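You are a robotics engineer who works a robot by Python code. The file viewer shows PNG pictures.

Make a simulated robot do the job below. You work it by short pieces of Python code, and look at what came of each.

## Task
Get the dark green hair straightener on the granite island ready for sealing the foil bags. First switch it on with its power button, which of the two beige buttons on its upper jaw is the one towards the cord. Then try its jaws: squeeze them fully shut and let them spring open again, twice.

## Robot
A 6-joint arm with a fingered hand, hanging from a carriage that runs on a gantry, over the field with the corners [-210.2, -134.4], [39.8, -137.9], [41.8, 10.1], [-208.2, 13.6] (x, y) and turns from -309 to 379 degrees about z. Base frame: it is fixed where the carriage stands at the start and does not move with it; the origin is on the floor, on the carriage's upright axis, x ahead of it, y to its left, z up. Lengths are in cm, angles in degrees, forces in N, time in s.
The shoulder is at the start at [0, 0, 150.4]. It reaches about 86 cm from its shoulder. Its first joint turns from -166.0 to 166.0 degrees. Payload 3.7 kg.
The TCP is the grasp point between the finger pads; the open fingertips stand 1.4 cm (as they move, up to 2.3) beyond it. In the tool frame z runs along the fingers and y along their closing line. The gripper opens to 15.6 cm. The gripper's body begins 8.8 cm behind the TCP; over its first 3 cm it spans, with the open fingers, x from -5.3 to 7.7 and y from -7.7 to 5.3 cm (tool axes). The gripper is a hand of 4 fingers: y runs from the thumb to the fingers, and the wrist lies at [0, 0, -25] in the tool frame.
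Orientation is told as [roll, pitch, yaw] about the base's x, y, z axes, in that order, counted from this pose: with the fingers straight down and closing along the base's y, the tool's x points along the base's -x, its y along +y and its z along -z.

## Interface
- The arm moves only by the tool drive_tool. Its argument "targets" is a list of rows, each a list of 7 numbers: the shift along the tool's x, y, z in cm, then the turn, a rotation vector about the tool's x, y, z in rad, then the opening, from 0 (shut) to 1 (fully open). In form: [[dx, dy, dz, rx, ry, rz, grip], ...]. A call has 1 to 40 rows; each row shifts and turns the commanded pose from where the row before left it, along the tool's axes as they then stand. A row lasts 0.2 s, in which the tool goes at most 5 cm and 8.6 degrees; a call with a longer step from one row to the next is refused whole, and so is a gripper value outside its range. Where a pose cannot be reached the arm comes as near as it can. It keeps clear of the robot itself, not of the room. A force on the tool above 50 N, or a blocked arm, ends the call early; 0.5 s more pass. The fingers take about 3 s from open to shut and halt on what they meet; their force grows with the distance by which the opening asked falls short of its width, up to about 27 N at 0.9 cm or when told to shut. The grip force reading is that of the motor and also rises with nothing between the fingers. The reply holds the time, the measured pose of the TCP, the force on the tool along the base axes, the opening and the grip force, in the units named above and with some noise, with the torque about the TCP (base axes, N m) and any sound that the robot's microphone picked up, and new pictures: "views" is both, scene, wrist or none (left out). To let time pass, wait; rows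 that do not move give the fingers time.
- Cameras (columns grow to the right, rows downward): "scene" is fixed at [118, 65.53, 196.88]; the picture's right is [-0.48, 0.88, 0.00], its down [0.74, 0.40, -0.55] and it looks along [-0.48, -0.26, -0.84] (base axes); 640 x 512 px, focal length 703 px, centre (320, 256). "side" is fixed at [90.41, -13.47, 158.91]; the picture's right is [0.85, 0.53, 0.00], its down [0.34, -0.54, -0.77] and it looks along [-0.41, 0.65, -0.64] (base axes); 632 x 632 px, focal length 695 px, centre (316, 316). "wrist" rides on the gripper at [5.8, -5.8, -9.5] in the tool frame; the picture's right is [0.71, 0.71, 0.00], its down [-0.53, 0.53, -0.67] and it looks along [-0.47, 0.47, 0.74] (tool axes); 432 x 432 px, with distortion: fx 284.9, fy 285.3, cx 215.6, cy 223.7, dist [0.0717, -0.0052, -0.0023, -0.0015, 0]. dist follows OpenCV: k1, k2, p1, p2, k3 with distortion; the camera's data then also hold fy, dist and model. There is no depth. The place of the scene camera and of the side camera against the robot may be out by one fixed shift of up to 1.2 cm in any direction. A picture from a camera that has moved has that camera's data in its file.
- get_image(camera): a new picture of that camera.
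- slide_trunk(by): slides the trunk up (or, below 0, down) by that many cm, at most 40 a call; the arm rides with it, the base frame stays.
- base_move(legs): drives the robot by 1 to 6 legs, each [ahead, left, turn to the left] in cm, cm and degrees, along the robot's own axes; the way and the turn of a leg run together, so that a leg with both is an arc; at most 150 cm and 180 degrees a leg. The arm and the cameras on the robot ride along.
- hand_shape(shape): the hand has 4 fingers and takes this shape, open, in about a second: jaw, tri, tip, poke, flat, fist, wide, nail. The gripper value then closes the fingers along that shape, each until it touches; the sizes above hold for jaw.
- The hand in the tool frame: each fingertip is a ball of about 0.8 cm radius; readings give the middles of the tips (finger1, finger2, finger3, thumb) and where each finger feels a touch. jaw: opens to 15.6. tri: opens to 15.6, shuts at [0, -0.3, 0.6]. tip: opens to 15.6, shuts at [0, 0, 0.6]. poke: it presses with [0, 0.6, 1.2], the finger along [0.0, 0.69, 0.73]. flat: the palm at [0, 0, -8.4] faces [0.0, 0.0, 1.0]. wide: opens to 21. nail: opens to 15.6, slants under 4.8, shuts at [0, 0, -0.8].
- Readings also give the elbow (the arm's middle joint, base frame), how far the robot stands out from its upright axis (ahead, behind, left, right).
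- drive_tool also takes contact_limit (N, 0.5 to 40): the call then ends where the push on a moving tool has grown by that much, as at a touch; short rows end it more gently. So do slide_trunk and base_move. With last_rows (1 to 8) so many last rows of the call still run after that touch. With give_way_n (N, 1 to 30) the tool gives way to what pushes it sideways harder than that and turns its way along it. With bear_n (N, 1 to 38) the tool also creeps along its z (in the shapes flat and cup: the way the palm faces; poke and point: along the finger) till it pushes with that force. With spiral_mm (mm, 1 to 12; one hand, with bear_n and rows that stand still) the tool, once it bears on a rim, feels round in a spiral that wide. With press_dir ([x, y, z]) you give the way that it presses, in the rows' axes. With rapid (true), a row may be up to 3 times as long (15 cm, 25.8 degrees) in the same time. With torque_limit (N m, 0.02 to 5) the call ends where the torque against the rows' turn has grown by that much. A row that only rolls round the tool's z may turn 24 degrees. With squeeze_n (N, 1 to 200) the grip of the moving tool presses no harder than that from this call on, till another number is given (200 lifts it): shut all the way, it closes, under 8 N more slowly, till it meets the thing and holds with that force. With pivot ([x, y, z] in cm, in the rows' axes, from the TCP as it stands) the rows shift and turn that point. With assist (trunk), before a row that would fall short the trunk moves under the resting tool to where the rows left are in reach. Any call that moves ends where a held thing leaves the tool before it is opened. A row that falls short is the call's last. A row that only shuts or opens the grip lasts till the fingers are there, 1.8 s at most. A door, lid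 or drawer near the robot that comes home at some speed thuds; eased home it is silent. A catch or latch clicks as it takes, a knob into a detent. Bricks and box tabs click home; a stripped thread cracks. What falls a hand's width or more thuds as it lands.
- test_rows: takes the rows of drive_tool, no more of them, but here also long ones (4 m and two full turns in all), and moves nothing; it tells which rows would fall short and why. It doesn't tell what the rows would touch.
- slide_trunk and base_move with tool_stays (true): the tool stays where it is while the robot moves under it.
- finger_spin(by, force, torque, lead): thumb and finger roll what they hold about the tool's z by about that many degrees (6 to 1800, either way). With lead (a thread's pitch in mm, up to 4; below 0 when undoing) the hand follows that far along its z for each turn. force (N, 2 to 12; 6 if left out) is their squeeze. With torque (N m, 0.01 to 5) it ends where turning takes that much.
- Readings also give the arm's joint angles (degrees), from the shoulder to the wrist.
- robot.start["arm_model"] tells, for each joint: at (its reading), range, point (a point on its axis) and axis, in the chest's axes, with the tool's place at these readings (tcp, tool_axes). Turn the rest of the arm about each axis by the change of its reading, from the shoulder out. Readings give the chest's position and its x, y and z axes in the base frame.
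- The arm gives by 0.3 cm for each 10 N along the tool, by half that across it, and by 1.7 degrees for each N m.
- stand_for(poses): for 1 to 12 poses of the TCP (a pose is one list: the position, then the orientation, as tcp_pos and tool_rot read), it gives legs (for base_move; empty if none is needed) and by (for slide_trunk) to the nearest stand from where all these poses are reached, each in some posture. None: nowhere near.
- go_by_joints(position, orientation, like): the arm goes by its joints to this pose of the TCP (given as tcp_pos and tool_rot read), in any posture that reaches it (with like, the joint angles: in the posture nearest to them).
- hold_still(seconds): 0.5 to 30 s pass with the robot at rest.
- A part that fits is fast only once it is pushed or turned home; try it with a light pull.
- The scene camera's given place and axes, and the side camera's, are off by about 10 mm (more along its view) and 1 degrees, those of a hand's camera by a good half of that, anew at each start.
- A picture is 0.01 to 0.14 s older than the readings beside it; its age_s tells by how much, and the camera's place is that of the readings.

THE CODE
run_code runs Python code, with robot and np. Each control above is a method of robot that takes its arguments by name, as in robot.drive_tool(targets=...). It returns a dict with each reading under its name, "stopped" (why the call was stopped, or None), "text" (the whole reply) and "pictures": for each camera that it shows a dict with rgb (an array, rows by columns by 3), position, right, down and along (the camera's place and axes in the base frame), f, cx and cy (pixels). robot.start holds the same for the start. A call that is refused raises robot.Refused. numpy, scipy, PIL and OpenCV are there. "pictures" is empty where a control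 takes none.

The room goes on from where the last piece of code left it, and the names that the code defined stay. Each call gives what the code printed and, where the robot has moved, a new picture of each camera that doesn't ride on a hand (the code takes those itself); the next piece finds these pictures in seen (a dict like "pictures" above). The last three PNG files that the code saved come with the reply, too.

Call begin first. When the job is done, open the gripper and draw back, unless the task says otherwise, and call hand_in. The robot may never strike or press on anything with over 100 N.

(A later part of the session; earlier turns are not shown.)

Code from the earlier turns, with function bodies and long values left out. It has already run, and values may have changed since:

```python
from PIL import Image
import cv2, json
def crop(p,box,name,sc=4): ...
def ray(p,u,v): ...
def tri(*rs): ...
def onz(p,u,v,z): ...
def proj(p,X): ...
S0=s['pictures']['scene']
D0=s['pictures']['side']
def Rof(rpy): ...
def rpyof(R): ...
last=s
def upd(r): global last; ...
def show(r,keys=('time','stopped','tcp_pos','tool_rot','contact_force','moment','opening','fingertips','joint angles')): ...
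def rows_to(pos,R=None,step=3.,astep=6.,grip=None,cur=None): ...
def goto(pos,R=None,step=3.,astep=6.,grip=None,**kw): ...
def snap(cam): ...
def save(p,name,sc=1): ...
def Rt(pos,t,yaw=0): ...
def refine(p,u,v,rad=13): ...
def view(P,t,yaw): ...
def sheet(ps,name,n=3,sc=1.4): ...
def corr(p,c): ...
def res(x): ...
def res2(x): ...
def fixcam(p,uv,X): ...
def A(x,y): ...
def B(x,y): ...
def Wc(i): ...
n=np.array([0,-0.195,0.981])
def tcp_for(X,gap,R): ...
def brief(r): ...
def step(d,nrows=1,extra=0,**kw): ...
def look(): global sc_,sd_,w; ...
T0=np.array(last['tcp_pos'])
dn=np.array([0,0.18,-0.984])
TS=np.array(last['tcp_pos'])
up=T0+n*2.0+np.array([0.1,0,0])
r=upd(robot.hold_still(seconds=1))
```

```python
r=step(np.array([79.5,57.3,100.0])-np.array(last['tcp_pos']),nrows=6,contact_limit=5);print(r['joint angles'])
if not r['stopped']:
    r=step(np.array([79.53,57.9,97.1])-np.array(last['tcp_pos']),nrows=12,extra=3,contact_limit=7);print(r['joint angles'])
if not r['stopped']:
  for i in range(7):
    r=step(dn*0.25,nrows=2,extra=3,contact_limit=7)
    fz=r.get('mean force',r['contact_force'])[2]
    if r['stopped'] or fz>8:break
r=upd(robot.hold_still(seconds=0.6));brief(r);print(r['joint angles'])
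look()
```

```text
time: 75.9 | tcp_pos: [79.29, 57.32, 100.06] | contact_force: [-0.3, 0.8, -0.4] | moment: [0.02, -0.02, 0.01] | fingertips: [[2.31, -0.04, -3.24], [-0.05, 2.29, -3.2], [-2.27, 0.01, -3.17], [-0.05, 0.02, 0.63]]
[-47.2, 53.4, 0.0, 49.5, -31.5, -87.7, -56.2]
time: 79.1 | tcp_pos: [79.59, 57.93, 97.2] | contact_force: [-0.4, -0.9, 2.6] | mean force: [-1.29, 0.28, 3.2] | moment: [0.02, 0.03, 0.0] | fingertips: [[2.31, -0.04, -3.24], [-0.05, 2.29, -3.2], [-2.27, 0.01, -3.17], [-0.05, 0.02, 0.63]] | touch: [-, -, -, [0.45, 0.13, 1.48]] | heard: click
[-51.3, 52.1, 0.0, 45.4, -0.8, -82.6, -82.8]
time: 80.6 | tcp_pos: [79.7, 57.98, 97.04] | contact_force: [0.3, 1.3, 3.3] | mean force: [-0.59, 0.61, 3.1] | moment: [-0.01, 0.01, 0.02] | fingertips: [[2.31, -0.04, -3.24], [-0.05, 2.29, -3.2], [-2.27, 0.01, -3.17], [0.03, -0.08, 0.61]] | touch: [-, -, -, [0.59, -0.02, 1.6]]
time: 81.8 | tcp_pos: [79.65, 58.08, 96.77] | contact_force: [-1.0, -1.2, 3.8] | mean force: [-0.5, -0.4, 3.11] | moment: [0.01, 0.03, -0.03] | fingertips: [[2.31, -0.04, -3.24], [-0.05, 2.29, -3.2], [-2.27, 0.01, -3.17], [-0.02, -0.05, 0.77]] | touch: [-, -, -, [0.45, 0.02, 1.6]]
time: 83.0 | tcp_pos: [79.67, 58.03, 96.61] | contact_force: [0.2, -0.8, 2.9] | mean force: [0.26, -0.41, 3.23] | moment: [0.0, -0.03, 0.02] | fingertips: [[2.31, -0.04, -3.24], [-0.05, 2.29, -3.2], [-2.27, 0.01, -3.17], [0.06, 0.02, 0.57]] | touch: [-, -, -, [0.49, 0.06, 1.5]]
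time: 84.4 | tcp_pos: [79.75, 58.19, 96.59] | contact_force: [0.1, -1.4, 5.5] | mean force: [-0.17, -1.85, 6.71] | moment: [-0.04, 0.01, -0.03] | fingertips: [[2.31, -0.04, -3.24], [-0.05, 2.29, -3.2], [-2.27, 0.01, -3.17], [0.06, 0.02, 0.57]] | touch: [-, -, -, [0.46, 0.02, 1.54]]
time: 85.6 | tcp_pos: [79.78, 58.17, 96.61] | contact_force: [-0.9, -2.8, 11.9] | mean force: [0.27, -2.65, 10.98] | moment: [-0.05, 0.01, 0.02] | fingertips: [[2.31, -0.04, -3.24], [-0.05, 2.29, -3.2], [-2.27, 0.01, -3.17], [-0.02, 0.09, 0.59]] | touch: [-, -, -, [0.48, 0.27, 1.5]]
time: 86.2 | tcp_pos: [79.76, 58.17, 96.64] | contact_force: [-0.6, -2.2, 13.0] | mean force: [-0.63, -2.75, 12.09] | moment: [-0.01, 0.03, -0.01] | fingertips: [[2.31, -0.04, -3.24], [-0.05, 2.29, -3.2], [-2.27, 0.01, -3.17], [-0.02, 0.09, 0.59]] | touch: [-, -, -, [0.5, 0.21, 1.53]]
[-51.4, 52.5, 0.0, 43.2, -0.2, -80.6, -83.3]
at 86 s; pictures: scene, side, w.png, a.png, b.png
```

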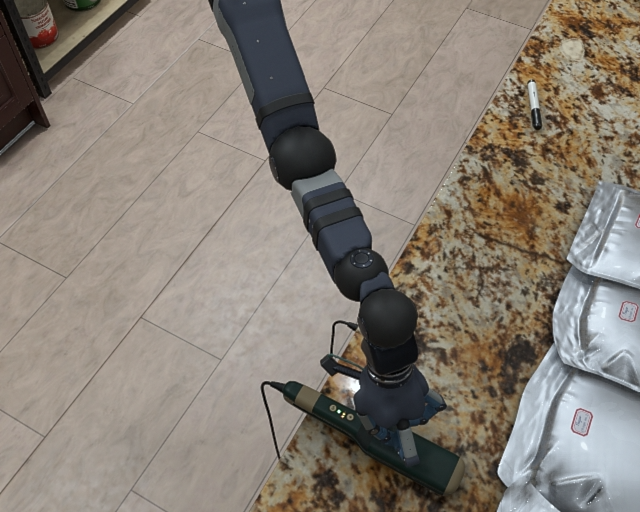

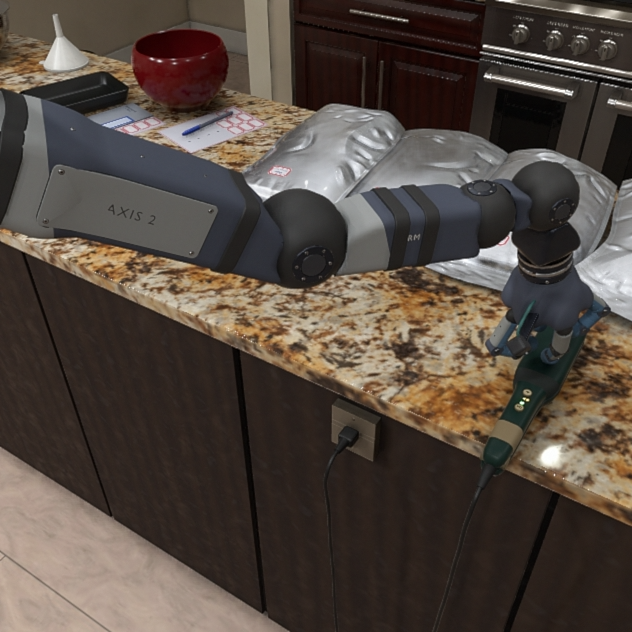

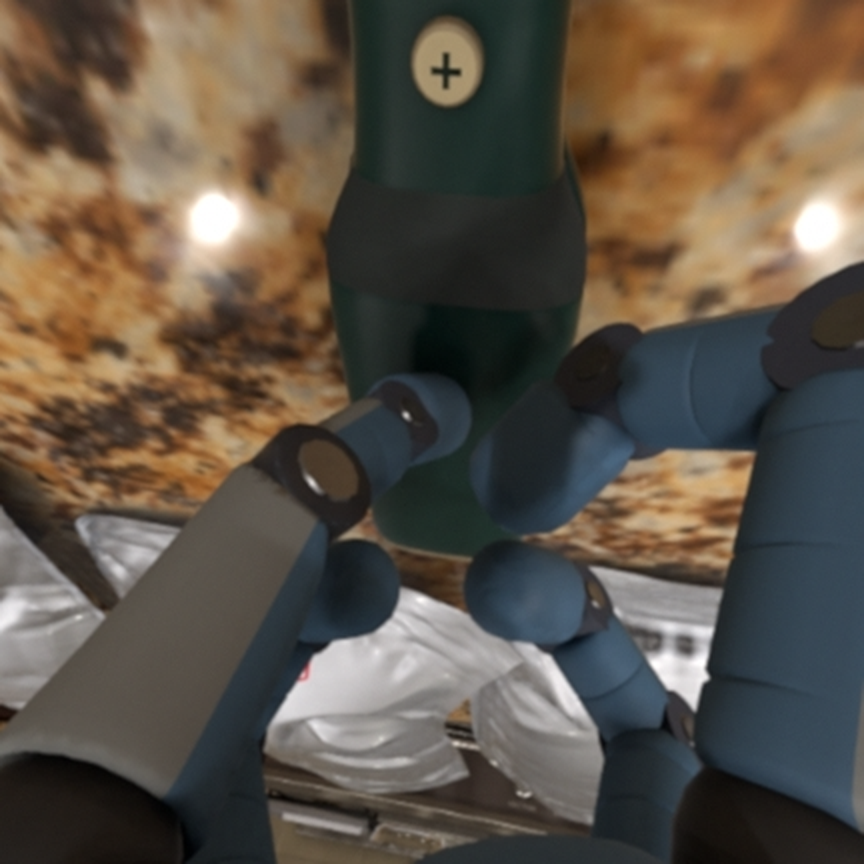

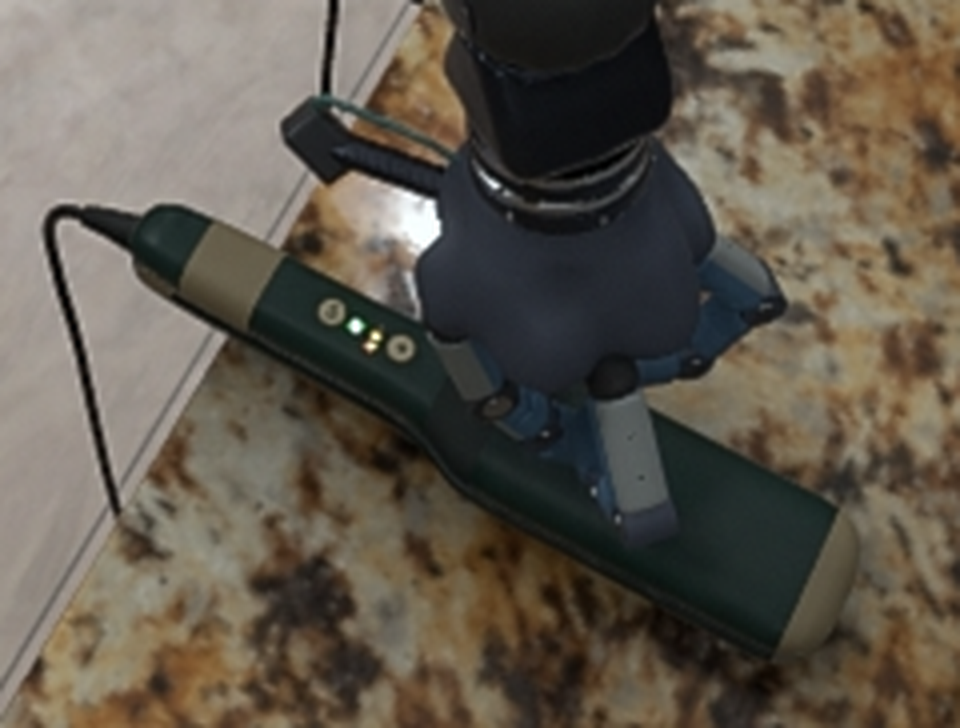

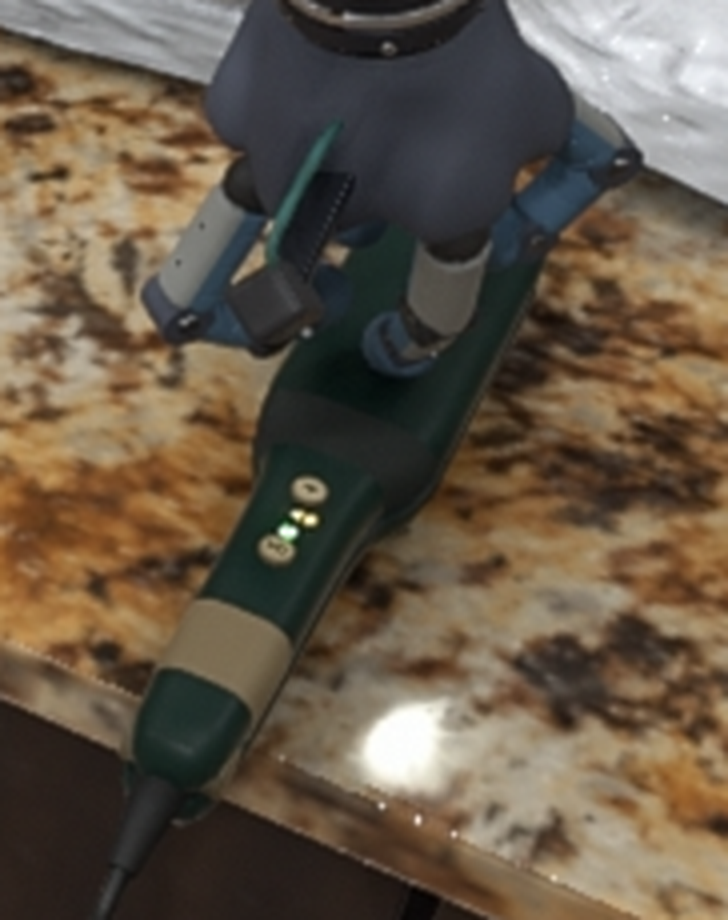

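```python
r=step(np.array([79.6,56.6,103.2])-np.array(last['tcp_pos']),nrows=7,extra=2)
r=upd(robot.hold_still(seconds=1));brief(r);print(r['joint angles'],r['tool_rot'])
look()
```

```text
time: 88.2 | tcp_pos: [79.41, 56.51, 102.35] | contact_force: [0.3, 0.4, 0.1] | mean force: [-0.36, -0.18, 0.31] | moment: [-0.01, -0.02, -0.03] | fingertips: [[2.31, -0.04, -3.24], [-0.05, 2.29, -3.2], [-2.27, 0.01, -3.17], [-0.04, -0.02, 0.73]]
time: 89.2 | tcp_pos: [79.43, 56.52, 102.37] | contact_force: [-0.1, 0.3, 0.6] | mean force: [-0.15, 0.18, 0.19] | moment: [0.01, -0.01, 0.01] | fingertips: [[2.31, -0.04, -3.24], [-0.05, 2.29, -3.2], [-2.27, 0.01, -3.17], [-0.04, -0.02, 0.73]]
[-44.1, 58.2, 0.0, 45.3, -56.7, -87.7, -33.9] [1.8, -14.8, 44.7]
at 89 s; pictures: scene, side, w.png, a.png, b.png
```

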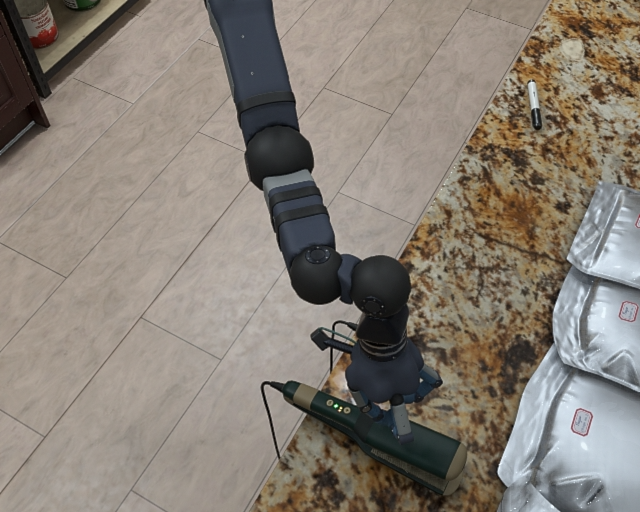

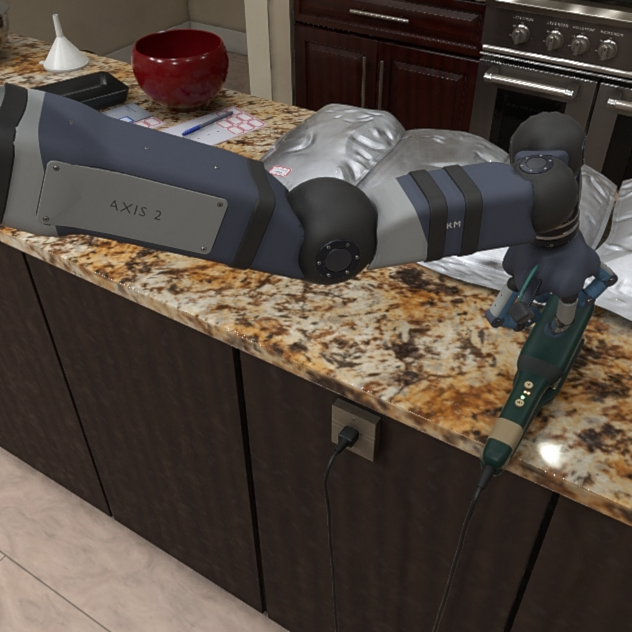

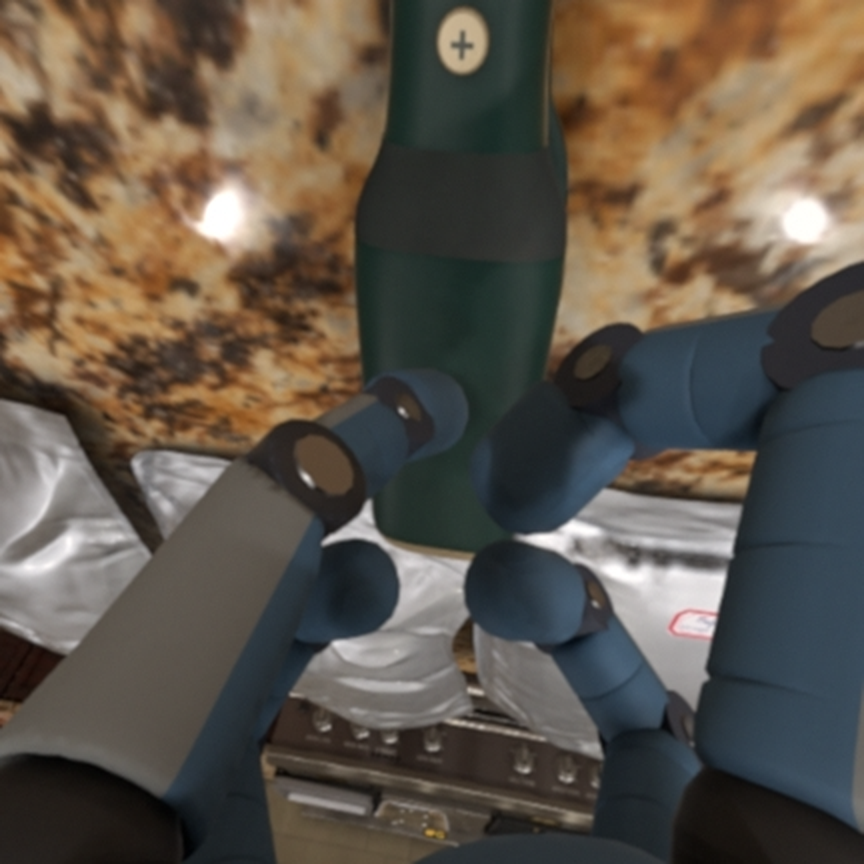

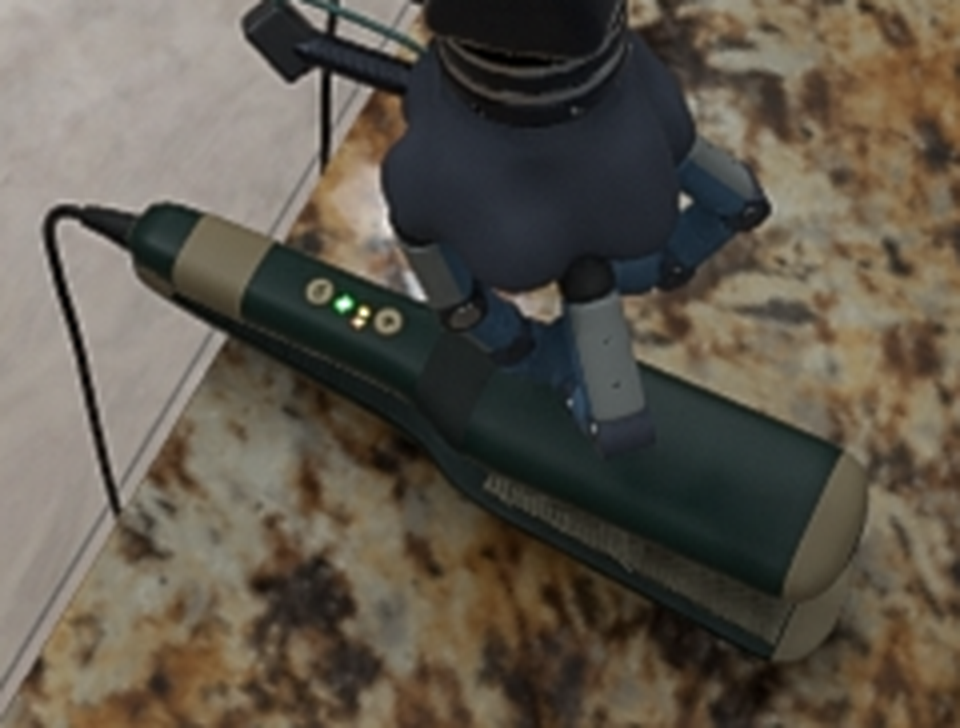

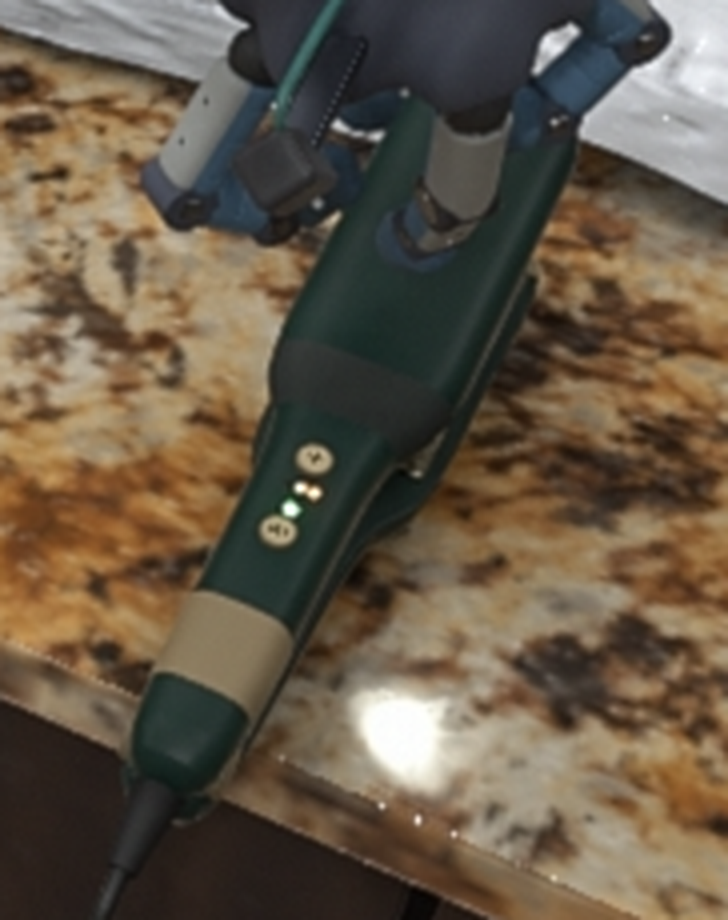

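```python
r=upd(robot.slide_trunk(by=16));brief(r)
r=upd(robot.base_move(legs=[[-30,-28,0]]));brief(r)
r=upd(robot.hand_shape(shape='jaw'));GR=1.0
r=upd(robot.drive_tool(targets=[[0,0,0,0,0,0,1.0]]*3));brief(r);print(r['opening'])
r=upd(robot.hold_still(seconds=3));brief(r)
sc_=snap('scene');sd_=snap('side')
def pair(p0,p1,box,name):
    a=np.asarray(p0['rgb'])[box[1]:box[3],box[0]:box[2]];b=np.asarray(p1['rgb'])[box[1]:box[3],box[0]:box[2]]
    Image.fromarray(cv2.resize(np.hstack([a,b]).astype(np.uint8),None,fx=3.5,fy=3.5,interpolation=cv2.INTER_CUBIC)).save(name)
pair(S0,sc_,(250,350,490,512),'a.png');pair(D0,sd_,(450,270,632,500),'b.png')
```

```text
time: 91.9 | tcp_pos: [79.44, 56.39, 118.26] | contact_force: [0.5, 0.2, 1.2] | moment: [-0.02, 0.02, -0.01] | fingertips: [[2.31, -0.04, -3.24], [-0.05, 2.29, -3.2], [-2.27, 0.01, -3.17], [-0.04, -0.02, 0.73]]
time: 94.5 | tcp_pos: [49.59, 28.53, 118.28] | contact_force: [1.6, -0.2, 0.3] | moment: [-0.03, 0.02, -0.01] | fingertips: [[2.31, -0.04, -3.24], [-0.05, 2.29, -3.2], [-2.27, 0.01, -3.17], [-0.04, -0.02, 0.73]]
time: 96.1 | tcp_pos: [49.55, 28.5, 118.27] | contact_force: [-0.6, 0.5, 0.0] | mean force: [-0.04, -0.28, -0.07] | moment: [0.05, 0.0, 0.02] | fingertips: [[8.5, -0.01, 0.49], [-0.03, 8.63, 0.57], [-8.66, 0.02, 0.62], [0.01, -8.58, 0.68]]
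15.4
time: 99.1 | tcp_pos: [49.55, 28.5, 118.27] | contact_force: [-0.3, -0.5, -0.6] | mean force: [-0.03, 0.02, -0.07] | moment: [0.03, 0.01, 0.0] | fingertips: [[8.5, -0.01, 0.49], [-0.03, 8.63, 0.57], [-8.66, 0.02, 0.62], [0.01, -8.58, 0.68]]
at 99 s; pictures: scene, side, a.png, b.png
```

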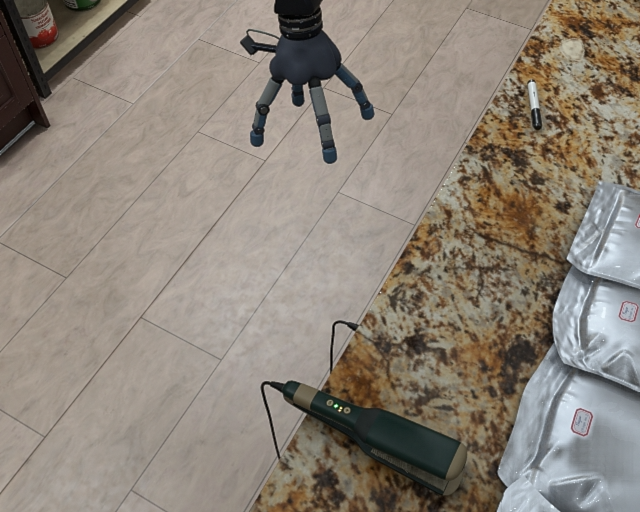

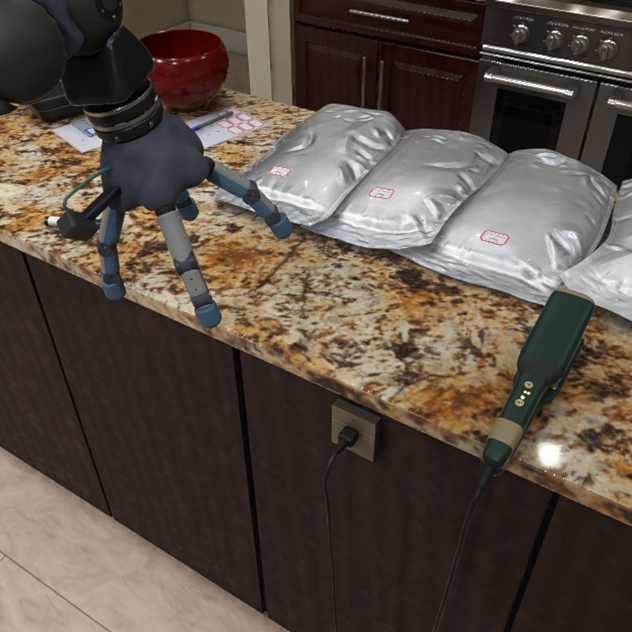

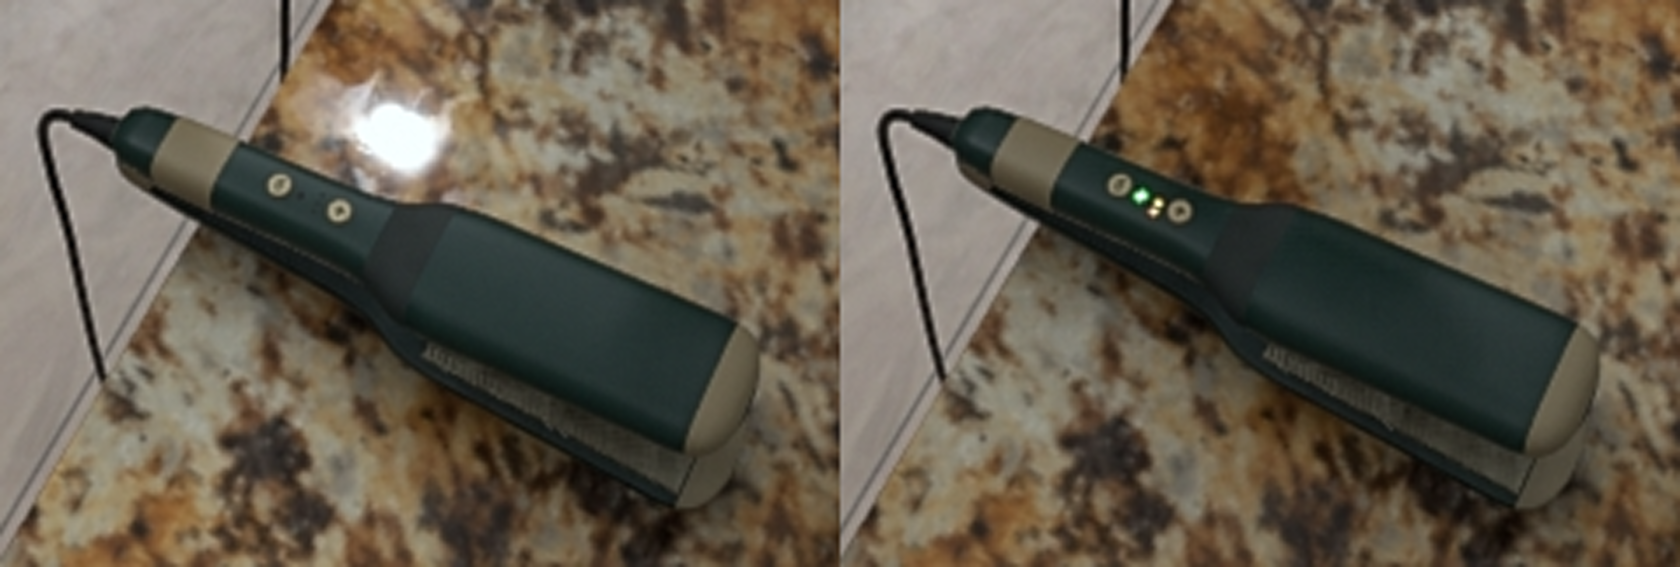

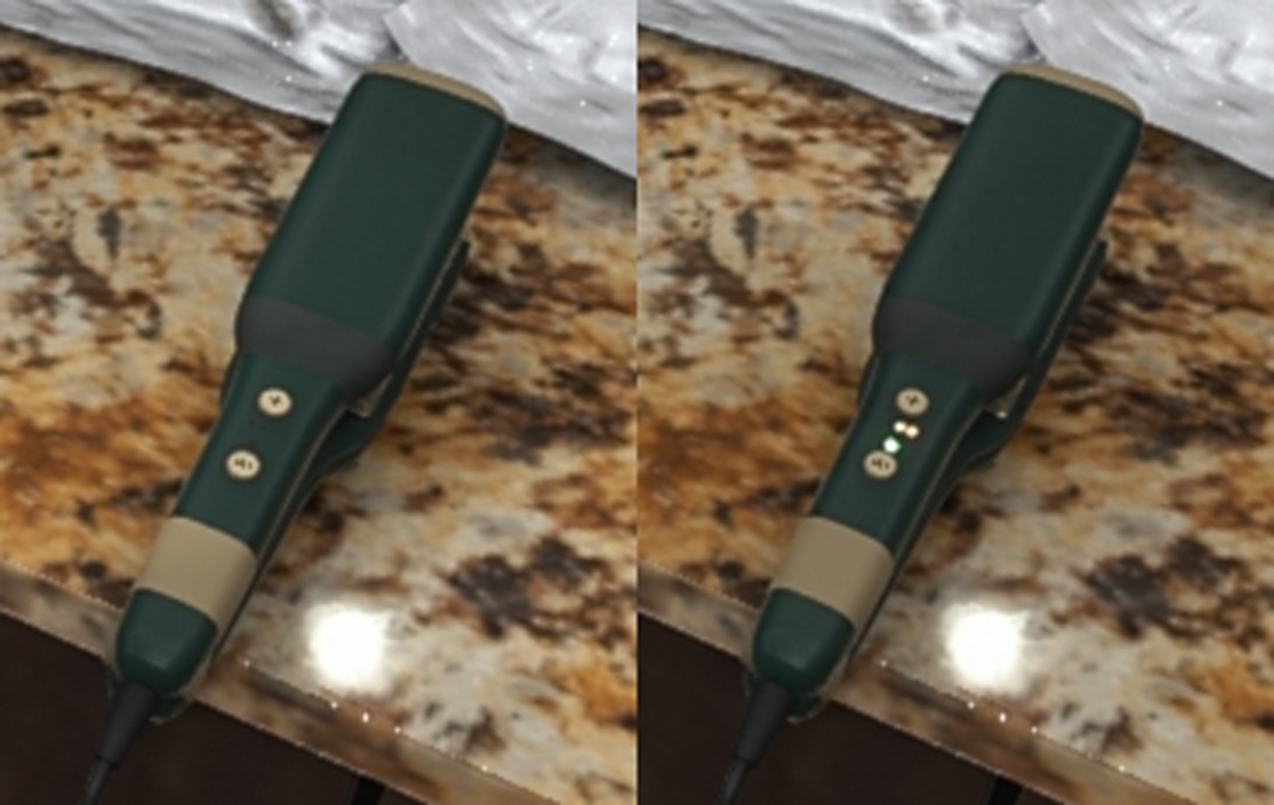

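Request:
hand_in()

```text
Handed in.
```

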